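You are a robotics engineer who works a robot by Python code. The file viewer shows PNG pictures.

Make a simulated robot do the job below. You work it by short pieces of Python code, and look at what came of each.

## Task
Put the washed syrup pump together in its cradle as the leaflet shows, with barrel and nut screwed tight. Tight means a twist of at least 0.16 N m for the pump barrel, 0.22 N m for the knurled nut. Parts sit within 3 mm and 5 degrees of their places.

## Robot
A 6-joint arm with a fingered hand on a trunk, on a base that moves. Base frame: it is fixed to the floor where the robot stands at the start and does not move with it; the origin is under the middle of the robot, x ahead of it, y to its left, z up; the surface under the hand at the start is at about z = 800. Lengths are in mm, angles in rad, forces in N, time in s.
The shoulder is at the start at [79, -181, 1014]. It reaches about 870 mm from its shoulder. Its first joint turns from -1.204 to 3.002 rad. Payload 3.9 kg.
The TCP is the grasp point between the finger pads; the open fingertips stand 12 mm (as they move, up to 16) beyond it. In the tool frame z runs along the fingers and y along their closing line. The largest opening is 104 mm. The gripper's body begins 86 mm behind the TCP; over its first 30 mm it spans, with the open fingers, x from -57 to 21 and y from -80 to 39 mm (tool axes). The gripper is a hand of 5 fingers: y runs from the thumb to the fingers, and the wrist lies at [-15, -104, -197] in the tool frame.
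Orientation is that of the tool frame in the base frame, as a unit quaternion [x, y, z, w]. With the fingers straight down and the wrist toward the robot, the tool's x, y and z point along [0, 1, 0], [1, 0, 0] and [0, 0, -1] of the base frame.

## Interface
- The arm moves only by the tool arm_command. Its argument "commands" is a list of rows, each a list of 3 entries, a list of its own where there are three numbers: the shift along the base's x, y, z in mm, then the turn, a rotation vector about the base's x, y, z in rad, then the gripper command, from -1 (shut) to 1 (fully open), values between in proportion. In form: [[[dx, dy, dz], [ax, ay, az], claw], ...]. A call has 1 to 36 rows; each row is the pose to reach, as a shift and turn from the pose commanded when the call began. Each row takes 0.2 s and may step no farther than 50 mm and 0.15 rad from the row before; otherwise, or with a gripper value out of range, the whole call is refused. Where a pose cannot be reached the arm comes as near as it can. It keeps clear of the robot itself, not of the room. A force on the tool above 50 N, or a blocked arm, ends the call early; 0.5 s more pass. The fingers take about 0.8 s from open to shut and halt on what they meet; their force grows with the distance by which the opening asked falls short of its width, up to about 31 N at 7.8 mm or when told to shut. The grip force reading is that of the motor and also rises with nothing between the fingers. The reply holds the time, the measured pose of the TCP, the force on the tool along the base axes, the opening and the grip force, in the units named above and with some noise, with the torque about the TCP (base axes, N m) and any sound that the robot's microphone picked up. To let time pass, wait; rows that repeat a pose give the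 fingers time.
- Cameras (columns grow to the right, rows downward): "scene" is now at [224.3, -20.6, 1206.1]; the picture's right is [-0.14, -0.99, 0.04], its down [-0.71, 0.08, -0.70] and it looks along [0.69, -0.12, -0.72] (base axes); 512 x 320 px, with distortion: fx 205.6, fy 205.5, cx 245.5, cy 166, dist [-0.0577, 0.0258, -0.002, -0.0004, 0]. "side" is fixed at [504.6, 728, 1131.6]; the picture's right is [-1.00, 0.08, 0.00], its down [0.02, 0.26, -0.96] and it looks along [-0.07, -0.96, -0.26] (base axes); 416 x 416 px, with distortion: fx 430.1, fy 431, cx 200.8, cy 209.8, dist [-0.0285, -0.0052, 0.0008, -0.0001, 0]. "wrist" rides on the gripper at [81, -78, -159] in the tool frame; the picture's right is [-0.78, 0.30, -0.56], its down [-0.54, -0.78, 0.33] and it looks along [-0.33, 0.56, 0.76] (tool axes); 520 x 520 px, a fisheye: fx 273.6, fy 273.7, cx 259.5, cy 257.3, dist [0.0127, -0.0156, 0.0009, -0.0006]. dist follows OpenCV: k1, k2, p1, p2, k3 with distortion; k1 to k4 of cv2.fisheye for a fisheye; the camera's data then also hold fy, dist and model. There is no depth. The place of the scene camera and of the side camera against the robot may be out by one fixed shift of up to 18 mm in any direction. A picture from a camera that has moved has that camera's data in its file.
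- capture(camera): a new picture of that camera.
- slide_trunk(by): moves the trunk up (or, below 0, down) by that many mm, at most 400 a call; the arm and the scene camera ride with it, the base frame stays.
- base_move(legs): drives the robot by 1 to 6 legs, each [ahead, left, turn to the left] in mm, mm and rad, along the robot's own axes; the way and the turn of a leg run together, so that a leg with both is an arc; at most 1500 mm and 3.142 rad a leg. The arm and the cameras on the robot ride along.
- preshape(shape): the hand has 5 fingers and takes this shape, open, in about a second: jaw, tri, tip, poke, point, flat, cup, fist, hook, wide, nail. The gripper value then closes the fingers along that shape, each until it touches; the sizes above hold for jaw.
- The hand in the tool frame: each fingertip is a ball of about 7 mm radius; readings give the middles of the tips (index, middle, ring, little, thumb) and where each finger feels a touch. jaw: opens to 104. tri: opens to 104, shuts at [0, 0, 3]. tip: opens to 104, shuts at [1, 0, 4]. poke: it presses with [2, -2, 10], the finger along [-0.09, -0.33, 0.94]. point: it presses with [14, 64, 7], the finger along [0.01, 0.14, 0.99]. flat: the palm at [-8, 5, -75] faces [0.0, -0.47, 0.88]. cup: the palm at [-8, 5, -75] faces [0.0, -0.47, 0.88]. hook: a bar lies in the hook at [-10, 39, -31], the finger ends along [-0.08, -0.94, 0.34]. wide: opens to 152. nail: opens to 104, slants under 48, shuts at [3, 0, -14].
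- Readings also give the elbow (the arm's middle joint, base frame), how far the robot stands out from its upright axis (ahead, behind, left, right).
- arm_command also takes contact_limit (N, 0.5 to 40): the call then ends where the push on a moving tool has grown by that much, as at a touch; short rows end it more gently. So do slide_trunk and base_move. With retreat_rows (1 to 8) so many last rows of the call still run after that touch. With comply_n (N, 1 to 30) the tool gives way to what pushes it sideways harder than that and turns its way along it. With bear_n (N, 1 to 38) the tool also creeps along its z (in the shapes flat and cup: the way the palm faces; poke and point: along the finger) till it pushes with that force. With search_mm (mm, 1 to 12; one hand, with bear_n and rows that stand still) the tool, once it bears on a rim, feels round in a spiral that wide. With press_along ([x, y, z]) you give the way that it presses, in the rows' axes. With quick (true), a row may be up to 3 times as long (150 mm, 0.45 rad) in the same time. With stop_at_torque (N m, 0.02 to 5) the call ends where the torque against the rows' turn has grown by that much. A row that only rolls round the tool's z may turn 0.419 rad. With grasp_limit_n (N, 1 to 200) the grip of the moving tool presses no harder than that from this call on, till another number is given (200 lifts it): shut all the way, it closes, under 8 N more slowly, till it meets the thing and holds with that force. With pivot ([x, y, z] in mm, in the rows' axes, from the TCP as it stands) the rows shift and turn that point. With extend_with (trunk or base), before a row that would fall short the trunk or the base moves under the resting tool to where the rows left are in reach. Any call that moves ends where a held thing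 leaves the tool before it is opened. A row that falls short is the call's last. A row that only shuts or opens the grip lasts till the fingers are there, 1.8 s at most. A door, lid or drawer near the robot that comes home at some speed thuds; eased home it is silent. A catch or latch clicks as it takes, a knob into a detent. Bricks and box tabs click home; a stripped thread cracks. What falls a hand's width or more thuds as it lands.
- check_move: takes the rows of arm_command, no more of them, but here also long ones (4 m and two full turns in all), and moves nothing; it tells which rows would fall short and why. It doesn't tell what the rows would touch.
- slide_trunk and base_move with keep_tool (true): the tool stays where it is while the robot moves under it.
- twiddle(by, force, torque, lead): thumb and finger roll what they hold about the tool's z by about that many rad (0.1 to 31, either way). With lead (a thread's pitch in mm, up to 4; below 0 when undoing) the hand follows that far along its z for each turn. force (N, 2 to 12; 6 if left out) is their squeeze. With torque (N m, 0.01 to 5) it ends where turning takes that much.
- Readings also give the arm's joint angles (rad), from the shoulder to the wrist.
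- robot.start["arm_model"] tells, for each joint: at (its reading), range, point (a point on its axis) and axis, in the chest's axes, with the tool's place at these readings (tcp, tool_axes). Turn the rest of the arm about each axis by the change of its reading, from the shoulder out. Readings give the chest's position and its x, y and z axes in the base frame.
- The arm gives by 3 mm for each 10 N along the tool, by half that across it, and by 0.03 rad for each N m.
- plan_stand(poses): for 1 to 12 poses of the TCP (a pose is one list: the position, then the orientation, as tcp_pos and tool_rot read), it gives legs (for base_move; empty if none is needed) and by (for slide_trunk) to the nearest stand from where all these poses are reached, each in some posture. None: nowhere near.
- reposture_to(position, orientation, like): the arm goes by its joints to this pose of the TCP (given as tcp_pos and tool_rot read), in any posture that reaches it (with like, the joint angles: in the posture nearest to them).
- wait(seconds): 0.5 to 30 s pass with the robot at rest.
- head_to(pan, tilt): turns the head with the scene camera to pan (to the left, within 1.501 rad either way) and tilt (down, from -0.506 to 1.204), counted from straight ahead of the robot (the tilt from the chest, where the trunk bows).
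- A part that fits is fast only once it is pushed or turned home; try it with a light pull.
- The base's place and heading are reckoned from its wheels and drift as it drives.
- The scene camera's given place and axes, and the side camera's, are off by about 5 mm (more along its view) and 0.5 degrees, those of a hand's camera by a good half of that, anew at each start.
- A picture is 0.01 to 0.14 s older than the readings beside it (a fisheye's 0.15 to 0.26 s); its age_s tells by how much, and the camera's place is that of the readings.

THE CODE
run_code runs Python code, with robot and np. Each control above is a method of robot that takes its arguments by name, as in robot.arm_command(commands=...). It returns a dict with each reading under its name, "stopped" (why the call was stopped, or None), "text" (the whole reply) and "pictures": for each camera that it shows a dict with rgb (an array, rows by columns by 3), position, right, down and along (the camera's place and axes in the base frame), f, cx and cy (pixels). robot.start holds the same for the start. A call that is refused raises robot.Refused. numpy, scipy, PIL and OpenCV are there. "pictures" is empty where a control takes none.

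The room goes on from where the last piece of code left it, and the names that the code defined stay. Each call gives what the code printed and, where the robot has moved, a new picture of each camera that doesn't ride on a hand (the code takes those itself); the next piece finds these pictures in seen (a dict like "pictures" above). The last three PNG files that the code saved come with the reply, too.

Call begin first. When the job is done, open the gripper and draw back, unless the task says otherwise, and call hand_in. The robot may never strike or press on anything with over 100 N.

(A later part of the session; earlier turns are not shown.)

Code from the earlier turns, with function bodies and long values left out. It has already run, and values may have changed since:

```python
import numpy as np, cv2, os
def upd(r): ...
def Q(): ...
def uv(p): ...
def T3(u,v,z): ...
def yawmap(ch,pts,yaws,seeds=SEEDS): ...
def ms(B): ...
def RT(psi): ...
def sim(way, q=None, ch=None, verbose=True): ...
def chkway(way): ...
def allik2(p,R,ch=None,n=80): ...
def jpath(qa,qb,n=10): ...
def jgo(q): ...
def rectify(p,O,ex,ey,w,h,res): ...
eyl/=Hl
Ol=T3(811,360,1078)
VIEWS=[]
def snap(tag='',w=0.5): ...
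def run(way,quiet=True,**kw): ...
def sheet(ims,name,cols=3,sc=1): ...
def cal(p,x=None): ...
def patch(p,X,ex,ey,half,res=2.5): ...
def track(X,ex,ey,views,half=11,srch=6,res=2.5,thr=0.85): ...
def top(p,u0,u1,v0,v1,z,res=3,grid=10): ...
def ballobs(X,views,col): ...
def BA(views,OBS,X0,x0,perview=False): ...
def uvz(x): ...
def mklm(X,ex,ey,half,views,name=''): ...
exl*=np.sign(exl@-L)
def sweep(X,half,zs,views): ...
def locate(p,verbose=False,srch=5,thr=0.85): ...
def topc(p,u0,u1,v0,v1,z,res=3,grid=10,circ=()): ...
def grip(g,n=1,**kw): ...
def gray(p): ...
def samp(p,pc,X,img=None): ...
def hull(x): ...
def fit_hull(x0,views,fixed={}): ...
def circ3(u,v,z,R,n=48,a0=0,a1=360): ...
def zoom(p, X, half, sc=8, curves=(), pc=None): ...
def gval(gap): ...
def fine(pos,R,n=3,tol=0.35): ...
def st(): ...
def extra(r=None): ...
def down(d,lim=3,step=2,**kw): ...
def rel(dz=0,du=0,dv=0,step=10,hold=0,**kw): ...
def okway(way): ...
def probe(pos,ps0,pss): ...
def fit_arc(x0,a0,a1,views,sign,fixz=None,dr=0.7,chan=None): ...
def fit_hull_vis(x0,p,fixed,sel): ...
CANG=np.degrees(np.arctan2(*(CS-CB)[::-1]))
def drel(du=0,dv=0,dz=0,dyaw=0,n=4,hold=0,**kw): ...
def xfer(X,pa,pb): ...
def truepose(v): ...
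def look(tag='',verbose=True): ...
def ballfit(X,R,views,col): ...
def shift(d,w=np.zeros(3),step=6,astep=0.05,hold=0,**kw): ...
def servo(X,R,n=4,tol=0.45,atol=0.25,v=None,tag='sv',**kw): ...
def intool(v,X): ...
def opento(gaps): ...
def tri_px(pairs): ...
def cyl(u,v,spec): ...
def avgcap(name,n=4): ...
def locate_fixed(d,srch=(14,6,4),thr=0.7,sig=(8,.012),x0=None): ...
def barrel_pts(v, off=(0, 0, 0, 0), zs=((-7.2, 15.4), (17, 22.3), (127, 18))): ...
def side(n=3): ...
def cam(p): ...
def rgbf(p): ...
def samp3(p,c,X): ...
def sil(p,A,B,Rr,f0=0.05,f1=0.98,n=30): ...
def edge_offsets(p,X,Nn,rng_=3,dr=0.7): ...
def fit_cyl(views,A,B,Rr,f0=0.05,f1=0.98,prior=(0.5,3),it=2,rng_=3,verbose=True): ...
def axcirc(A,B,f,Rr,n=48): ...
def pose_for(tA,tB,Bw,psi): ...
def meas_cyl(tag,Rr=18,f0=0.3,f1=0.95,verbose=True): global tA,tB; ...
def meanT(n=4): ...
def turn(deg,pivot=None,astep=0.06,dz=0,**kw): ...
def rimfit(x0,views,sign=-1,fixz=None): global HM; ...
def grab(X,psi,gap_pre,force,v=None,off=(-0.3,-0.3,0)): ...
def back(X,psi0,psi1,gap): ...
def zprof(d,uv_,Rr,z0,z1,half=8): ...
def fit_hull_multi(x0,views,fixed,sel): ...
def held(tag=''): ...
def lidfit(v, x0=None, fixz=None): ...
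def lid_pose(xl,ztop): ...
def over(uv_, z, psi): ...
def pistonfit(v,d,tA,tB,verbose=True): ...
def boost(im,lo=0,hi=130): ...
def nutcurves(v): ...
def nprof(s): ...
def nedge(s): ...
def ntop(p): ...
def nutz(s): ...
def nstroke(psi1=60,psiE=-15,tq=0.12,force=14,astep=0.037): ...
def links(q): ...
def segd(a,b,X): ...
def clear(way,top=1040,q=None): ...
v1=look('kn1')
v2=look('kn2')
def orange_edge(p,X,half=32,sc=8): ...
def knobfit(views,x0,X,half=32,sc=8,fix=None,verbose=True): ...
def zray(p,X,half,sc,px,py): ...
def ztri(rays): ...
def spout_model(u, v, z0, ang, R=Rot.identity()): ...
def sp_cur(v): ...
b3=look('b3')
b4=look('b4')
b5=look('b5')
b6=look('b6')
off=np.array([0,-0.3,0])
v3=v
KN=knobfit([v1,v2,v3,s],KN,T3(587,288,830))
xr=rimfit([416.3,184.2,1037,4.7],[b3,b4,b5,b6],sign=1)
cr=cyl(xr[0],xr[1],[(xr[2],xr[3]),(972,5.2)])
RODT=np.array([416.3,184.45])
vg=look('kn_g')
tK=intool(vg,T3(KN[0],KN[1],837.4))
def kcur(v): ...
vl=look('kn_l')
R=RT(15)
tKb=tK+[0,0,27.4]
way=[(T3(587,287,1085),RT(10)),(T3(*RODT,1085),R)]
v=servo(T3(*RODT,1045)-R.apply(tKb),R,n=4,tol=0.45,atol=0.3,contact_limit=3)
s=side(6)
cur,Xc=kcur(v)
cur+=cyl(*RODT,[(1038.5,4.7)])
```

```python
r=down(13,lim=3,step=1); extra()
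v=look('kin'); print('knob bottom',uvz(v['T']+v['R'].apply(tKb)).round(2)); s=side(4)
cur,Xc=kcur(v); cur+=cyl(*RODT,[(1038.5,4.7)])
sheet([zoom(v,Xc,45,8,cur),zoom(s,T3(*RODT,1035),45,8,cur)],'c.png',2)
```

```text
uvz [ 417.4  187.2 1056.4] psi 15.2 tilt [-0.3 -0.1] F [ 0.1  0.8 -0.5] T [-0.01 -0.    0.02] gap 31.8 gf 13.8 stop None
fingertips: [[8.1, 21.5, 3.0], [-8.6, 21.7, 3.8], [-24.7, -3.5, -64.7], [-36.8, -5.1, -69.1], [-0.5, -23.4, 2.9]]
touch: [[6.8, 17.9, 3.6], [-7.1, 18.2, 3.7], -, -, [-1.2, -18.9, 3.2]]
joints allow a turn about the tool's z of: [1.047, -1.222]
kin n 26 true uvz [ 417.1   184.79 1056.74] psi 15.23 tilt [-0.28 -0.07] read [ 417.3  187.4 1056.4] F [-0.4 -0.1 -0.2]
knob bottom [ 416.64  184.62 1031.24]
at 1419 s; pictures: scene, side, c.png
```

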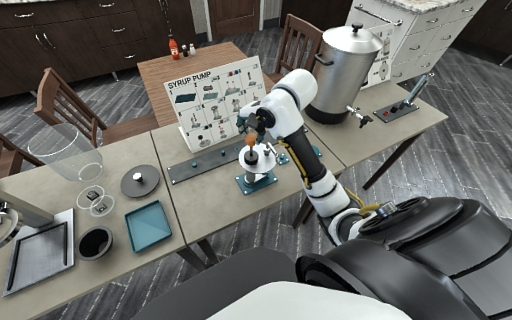

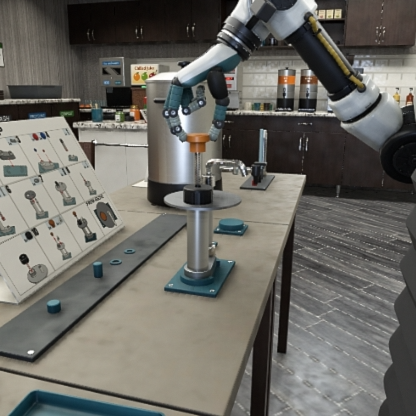

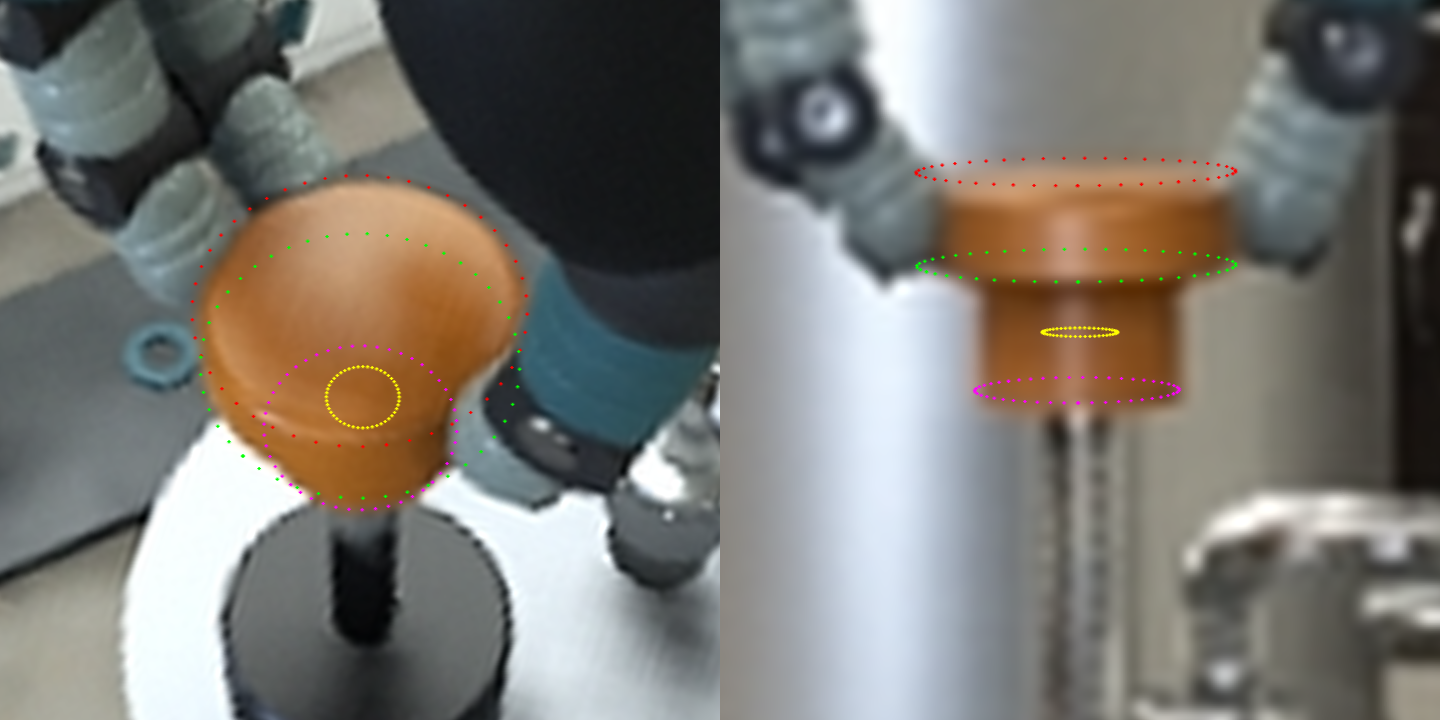

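```python
r=down(12,lim=5,step=1); extra()
v=look('kin'); print('knob bottom',uvz(v['T']+v['R'].apply(tKb)).round(2)); s=side(4)
cur,Xc=kcur(v); cur+=cyl(*RODT,[(1038.5,4.7)])
sheet([zoom(v,Xc,45,8,cur),zoom(s,T3(*RODT,1025),45,8,cur)],'c.png',2)
```

```text
uvz [ 417.2  185.5 1050.8] psi 15.2 tilt [-0.3 -0.1] F [0.2 0.6 1.9] T [-0.01 -0.    0.02] gap 31.8 gf 13.8 stop stopped in row 10: the force on the tool changed by as much as was asked; the commanded pose now lies on the row's line, as far along as the tool got
fingertips: [[8.1, 21.5, 3.0], [-8.6, 21.7, 3.8], [-24.7, -3.5, -64.7], [-36.8, -5.1, -69.1], [-0.1, -23.4, 3.7]]
touch: [[6.8, 18.2, 4.6], [-6.8, 17.2, 4.1], -, -, [-1.2, -18.3, 2.9]]
joints allow a turn about the tool's z of: [1.047, -1.222]
heard: snap
stopped in row 10: the force on the tool changed by as much as was asked; the commanded pose now lies on the row's line, as far along as the tool got
kin n 27 true uvz [ 417.41  184.54 1051.45] psi 15.20 tilt [-0.25 -0.1 ] read [ 417.2  185.6 1050.8] F [-0.3  0.   2.6]
knob bottom [ 416.97  184.35 1025.94]
at 1422 s; pictures: scene, side, c.png
```

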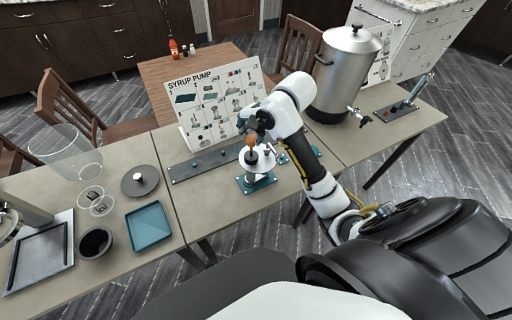

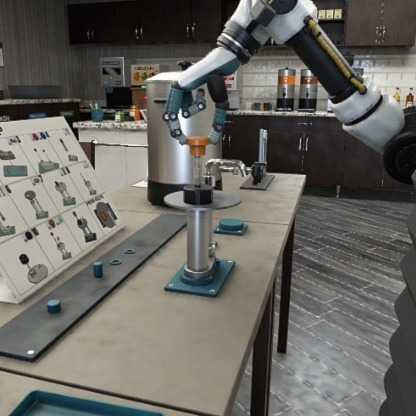

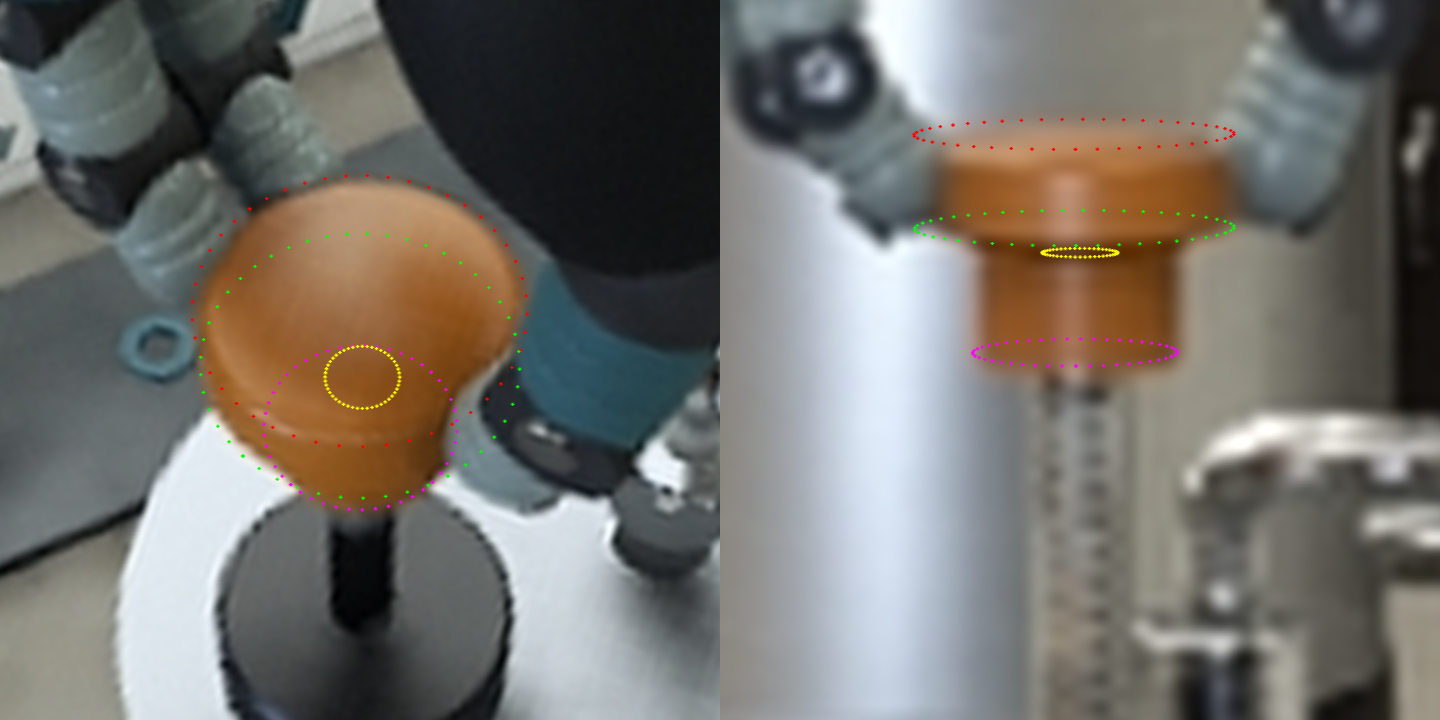

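```python
r=rel(dz=-2,step=0.7,hold=3); 
if 'heard' in r['text']: extra()
print(meanT(2)); v=look('push')
for k in range(6):
    r=rel(dz=1.0 if k else 2.5,step=0.7,hold=3)
    if 'heard' in r['text']: extra()
    T,F=meanT(2); v=look('pull')
    if F[2]<-0.6: break
print(meanT(4))
```

```text
uvz [ 418.5  184.9 1051.4] psi 15.2 tilt [-0.3 -0.3] F [-0.6 -0.4  5.3] T [-0.01  0.04 -0.02] gap 31.9 gf 13.5 stop None
(array([-0.027,  0.033, -0.035]), array([-0.586, -0.643,  5.535]))
push n 27 true uvz [ 417.34  184.81 1051.66] psi 15.18 tilt [-0.22 -0.11] read [ 418.5  184.8 1051.4] F [-1.  -0.1  5.1]
uvz [ 417.9  185.2 1050. ] psi 15.2 tilt [-0.3 -0.1] F [-0.2 -0.   1.6] T [ 0.03  0.05 -0.03] gap 31.6 gf 13.4 stop None
pull n 27 true uvz [ 417.12  184.42 1051.73] psi 15.19 tilt [-0.17 -0.09] read [ 417.6  185.2 1050.3] F [-0.2  0.3  1.4]
uvz [ 418.2  184.8 1051.7] psi 15.2 tilt [-0.3 -0.1] F [-0.3 -0.1 -0.4] T [ 0.02 -0.02 -0.01] gap 31.0 gf 13.6 stop None
pull n 27 true uvz [ 417.4   185.21 1052.23] psi 15.17 tilt [-0.27 -0.11] read [ 418.2  184.9 1051.7] F [ 0.3 -0.3 -0.4]
uvz [ 417.5  185.6 1052.7] psi 15.2 tilt [-0.3 -0.1] F [ 0.2 -0.1 -1. ] T [ 0.03 -0.03  0.03] gap 30.8 gf 13.9 stop None
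pull n 28 true uvz [ 417.11  184.73 1053.6 ] psi 15.17 tilt [-0.28 -0.09] read [ 417.5  185.5 1052.6] F [-0.  -0.1 -1. ]
(array([ 0.002, -0.013,  0.005]), array([-0.109, -0.051, -0.812]))
at 1435 s; pictures: scene, side
```

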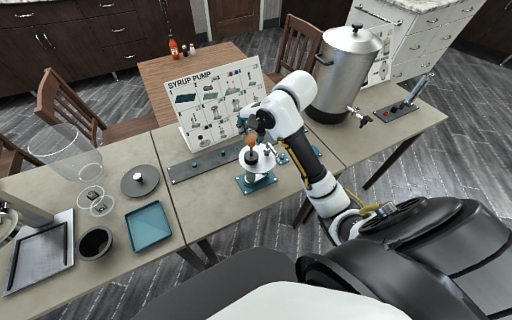

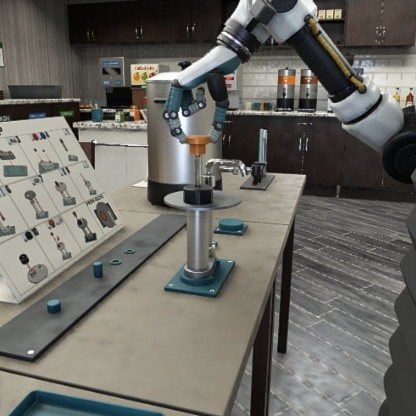

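```python
for k in range(5):
    r=rel(dz=-1.0,step=0.5,hold=3); T,F=meanT(1)
    if F[2]>1.0: break
v=look('seat'); print('knob top',uvz(v['T']+v['R'].apply(tK)).round(2))
opento([34,40,52])
r=rel(dz=35,step=5,contact_limit=3)
c1=look('c1'); s=side(6)
sheet([zoom(c1,T3(410,165,990),100,4),zoom(s,T3(400,165,985),100,4)],'c.png',2)
```

```text
uvz [ 417.7  186.2 1051.2] psi 15.2 tilt [-0.3 -0.1] F [-0.4  0.2 -1. ] T [-0.01  0.03 -0.03] gap 31.1 gf 14.4 stop None
uvz [ 417.4  186.1 1051. ] psi 15.2 tilt [-0.3 -0.1] F [-0.2 -0.4  0.4] T [ 0.04 -0.02 -0.01] gap 31.1 gf 14.1 stop None
uvz [ 417.1  185.7 1051. ] psi 15.2 tilt [-0.3 -0.1] F [-0.4  0.1  2.5] T [-0.01 -0.04  0.  ] gap 31.2 gf 14.0 stop None
seat n 28 true uvz [ 416.56  185.09 1051.74] psi 15.16 tilt [-0.19 -0.1 ] read [ 417.   185.7 1051. ] F [-0.8 -0.1  3. ]
knob top [ 416.23  184.95 1053.63]
uvz [ 417.1  186.2 1050.4] psi 15.2 tilt [-0.3 -0.1] F [-0.2 -0.   0.8] T [-0.02  0.03 -0.04] gap 50.9 gf 0.1 stop None
mean force: [-0.24, 0.06, 0.79]
fingertips: [[8.8, 33.1, 4.1], [-8.6, 33.3, 4.2], [-25.5, -7.6, -55.3], [-36.3, -8.8, -62.6], [0.0, -34.0, 2.8]]
joints allow a turn about the tool's z of: [1.047, -1.222]
uvz [ 417.7  185.7 1084.4] psi 15.2 tilt [-0.3 -0.1] F [-0.1 -0.3 -0.6] T [-0.    0.01 -0.01] gap 51.1 gf 0.1 stop None
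c1 n 23 true uvz [ 417.6   184.37 1085.12] psi 15.20 tilt [-0.28 -0.07] read [ 417.7  185.8 1084.5] F [0.3 0.  0.3]
at 1445 s; pictures: scene, side, c.png
```

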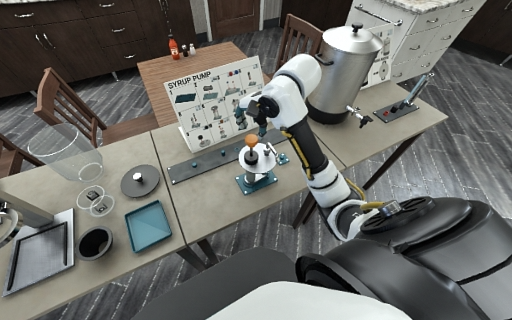

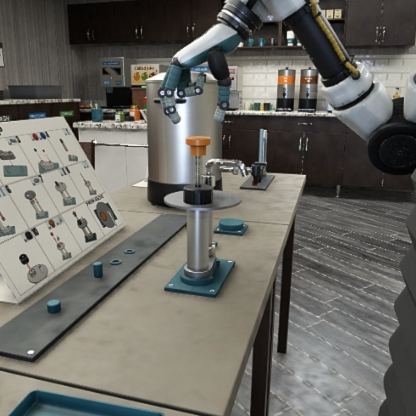

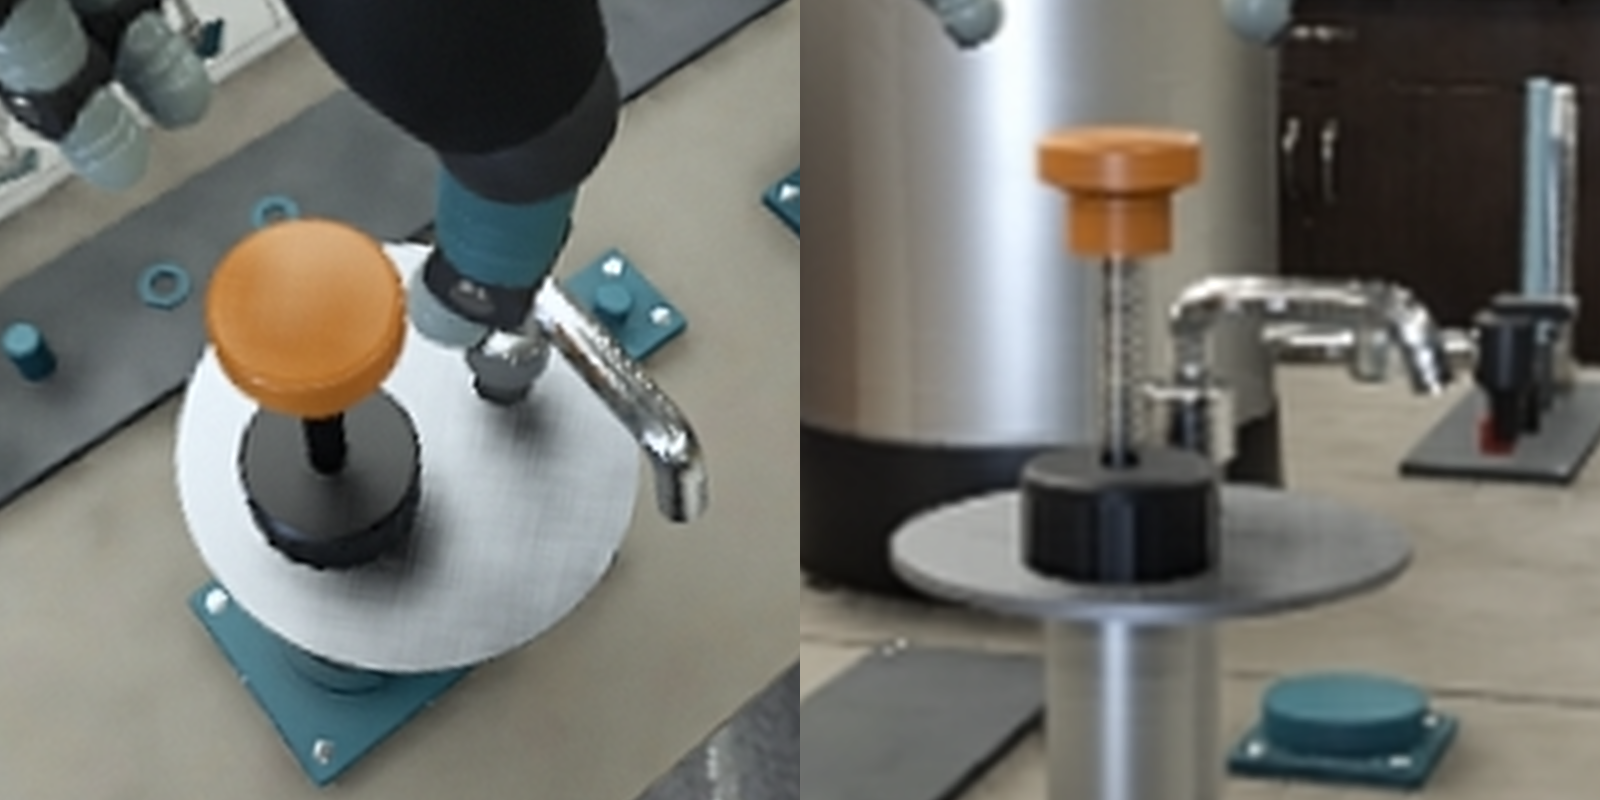

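```python
run([(T3(505,90,1092),RT(10))],step=15); d1=look('d1')
run([(T3(505,0,1060),RT(25))],step=20); d2=look('d2')
run([(T3(520,-40,930),RT(30))],step=20); d3=look('d3')
s=side(6)
xk=knobfit([c1,d1,d2,s],[416.3,184.6,1053,19.9,11.7],T3(416.3,184.6,1046)); print('knob',xk.round(2))
xs_=rimfit([412.4,124.3,979.5,12],[b3,b4,d1,d2],sign=0); print('socket',xs_.round(2))
xl_=rimfit([414.9,159,947.9,66],[d1,d2,c1],sign=1,fixz=947); print('lid',xl_.round(2))
print('body axis angle',np.degrees(np.arctan2(xs_[1]-xk[1],xs_[0]-xk[0])).round(1),'CANG',CANG)
t=topc(d1,330,500,70,240,975,4.2)
lf=cv2.resize(rectify(cam(VIEWS[0]),Ol+eyl*212+exl*(332),exl,eyl,100,100,7),t.shape[:2][::-1])
sheet([t,lf,cv2.resize(zoom(d3,T3(415,160,900),150,2.4),t.shape[:2][::-1]),cv2.resize(zoom(s,T3(415,160,930),150,2.4),t.shape[:2][::-1])],'c.png',2)
```

```text
d1 n 42 true uvz [ 504.15   89.28 1092.89] psi 9.56 tilt [ 0.29 -0.02] read [ 505.6   90.1 1092.6] F [-0.1  0.2 -0.3]
d2 n 45 true uvz [ 503.97   -0.8  1060.59] psi 25.52 tilt [-0.15  0.13] read [ 503.9   -0.2 1060.1] F [-0.1  0.2  0.1]
d3 n 48 true uvz [520.84 -39.85 929.69] psi 29.75 tilt [-0.02 -0.1 ] read [522.3 -38.7 929.5] F [-0.2 -0.2  0. ]
knob [ 415.85  184.19 1052.49   19.86   11.15]
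socket [412.25 124.52 978.95  12.05]
lid [414.48 158.53 947.    66.14]
body axis angle -93.5 CANG -92.2317906718089
at 1452 s; pictures: scene, side, c.png
```

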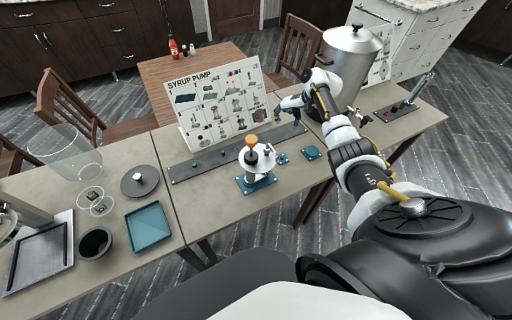

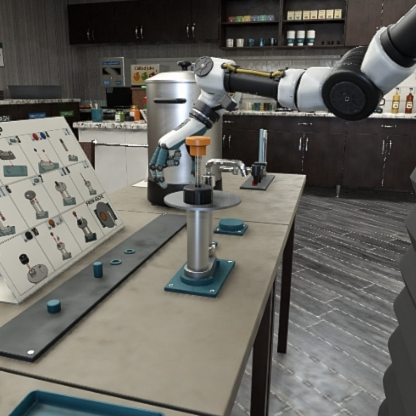

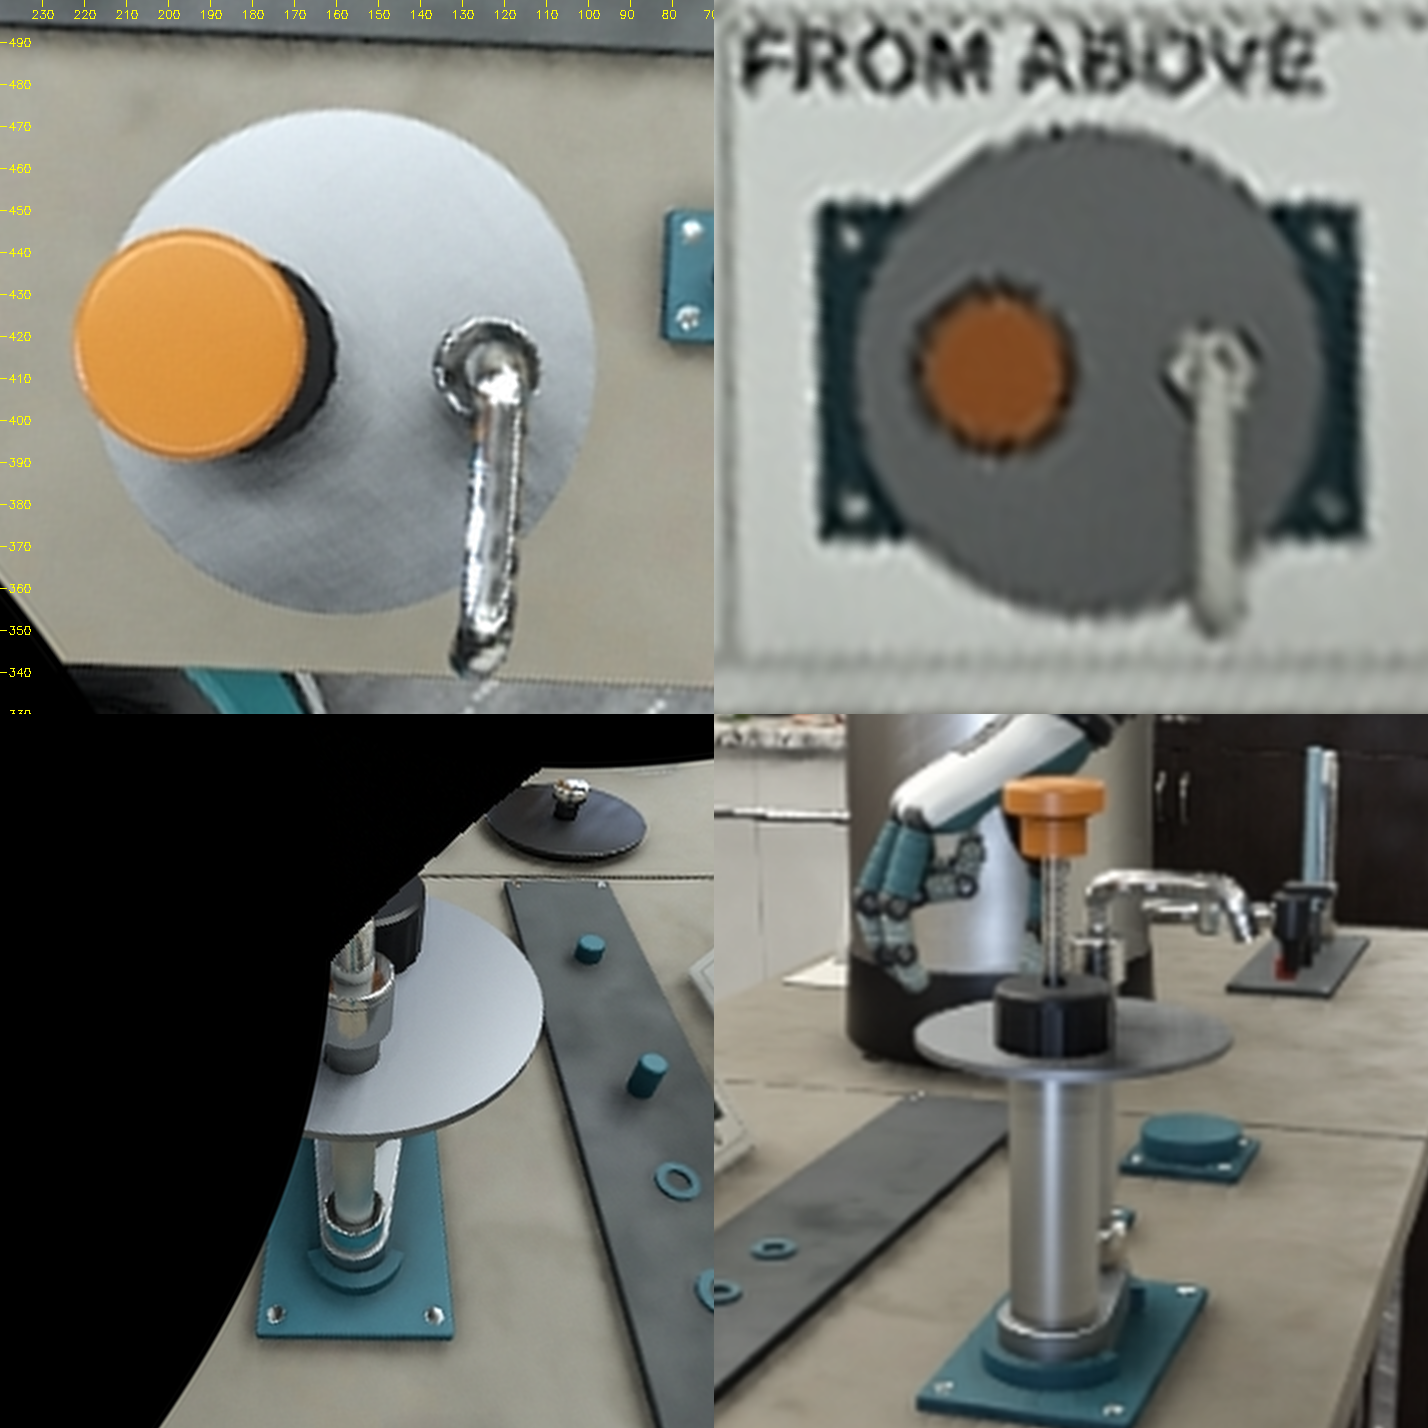

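```python
run([(T3(480,-70,1060),RT(25))],step=20)
grip(1,2); r=upd(robot.wait(seconds=3)); st(); extra()
s=side(6); e1=look('end')
sheet([zoom(s,T3(415,160,930),150,2.6),cv2.resize(np.asarray(e1['rgb']),(780,780),interpolation=cv2.INTER_LANCZOS4)],'c.png',2)
```

```text
uvz [ 479.2  -70.6 1059.5] psi 25.1 tilt [ 0.2 -0.2] F [0.1 0.  0.1] T [ 0.03  0.   -0.03] gap 97.5 gf 0.0 stop None
mean force: [0.07, 0.01, 0.13]
fingertips: [[9.2, 57.3, 3.5], [-8.4, 58.6, 4.1], [-25.5, -7.6, -55.3], [-36.3, -8.8, -62.6], [0.2, -59.2, 1.7]]
end n 55 true uvz [ 478.06  -72.24 1060.38] psi 25.19 tilt [ 0.3  -0.04] read [ 479.2  -70.6 1059.5] F [ 0.  -0.4  0.3]
at 1464 s; pictures: scene, side, c.png
```

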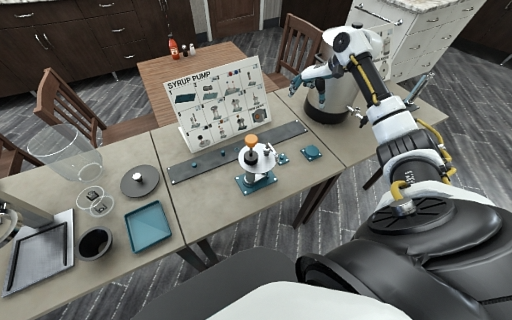

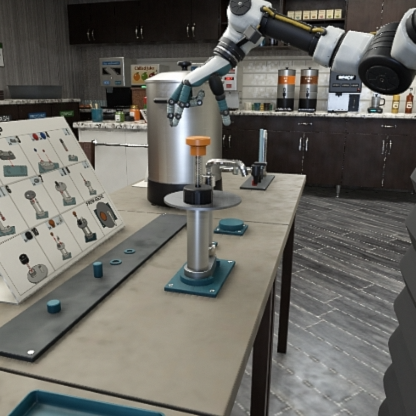

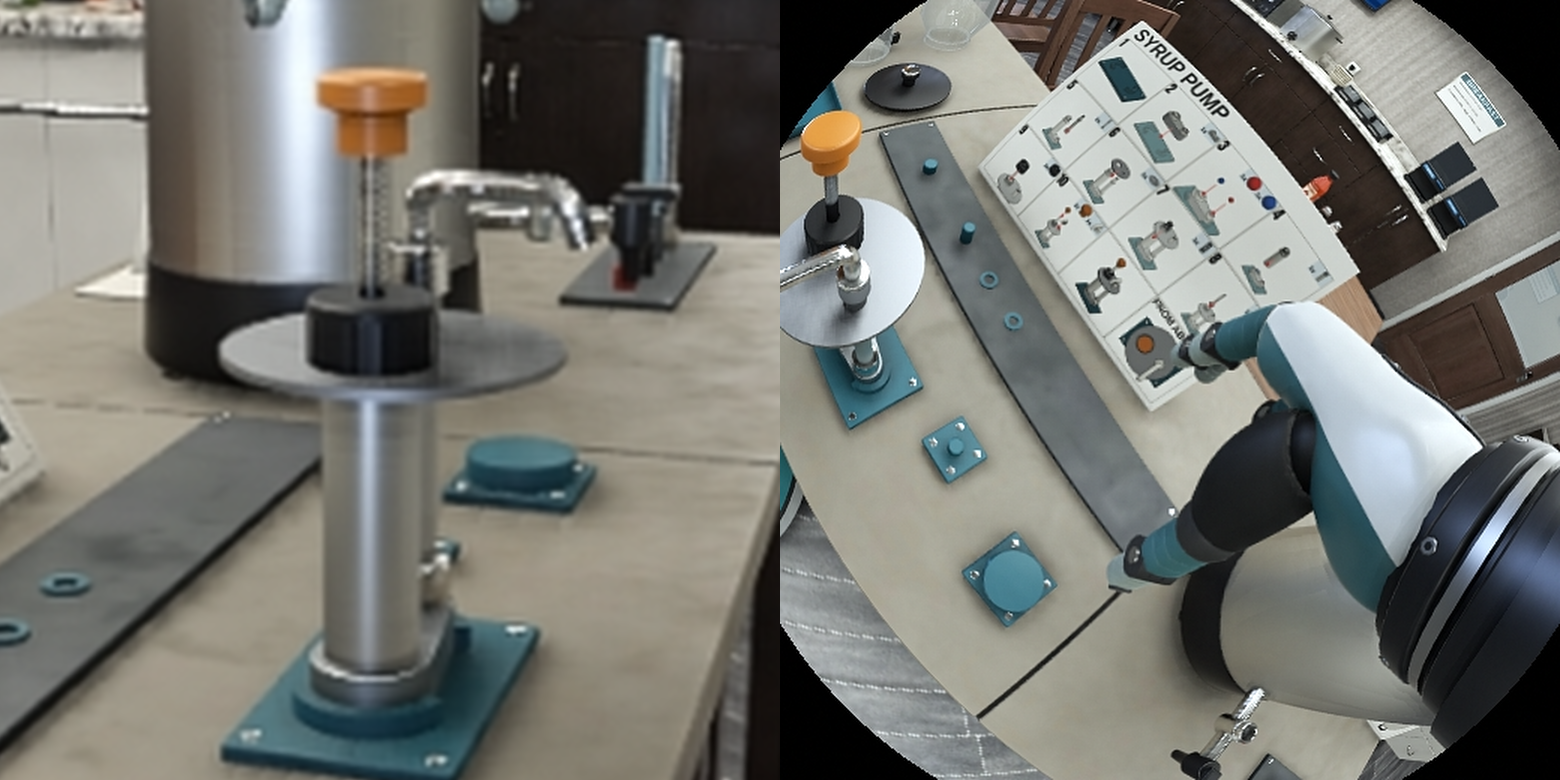

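Request:
hand_in()

```text
Handed in.
```

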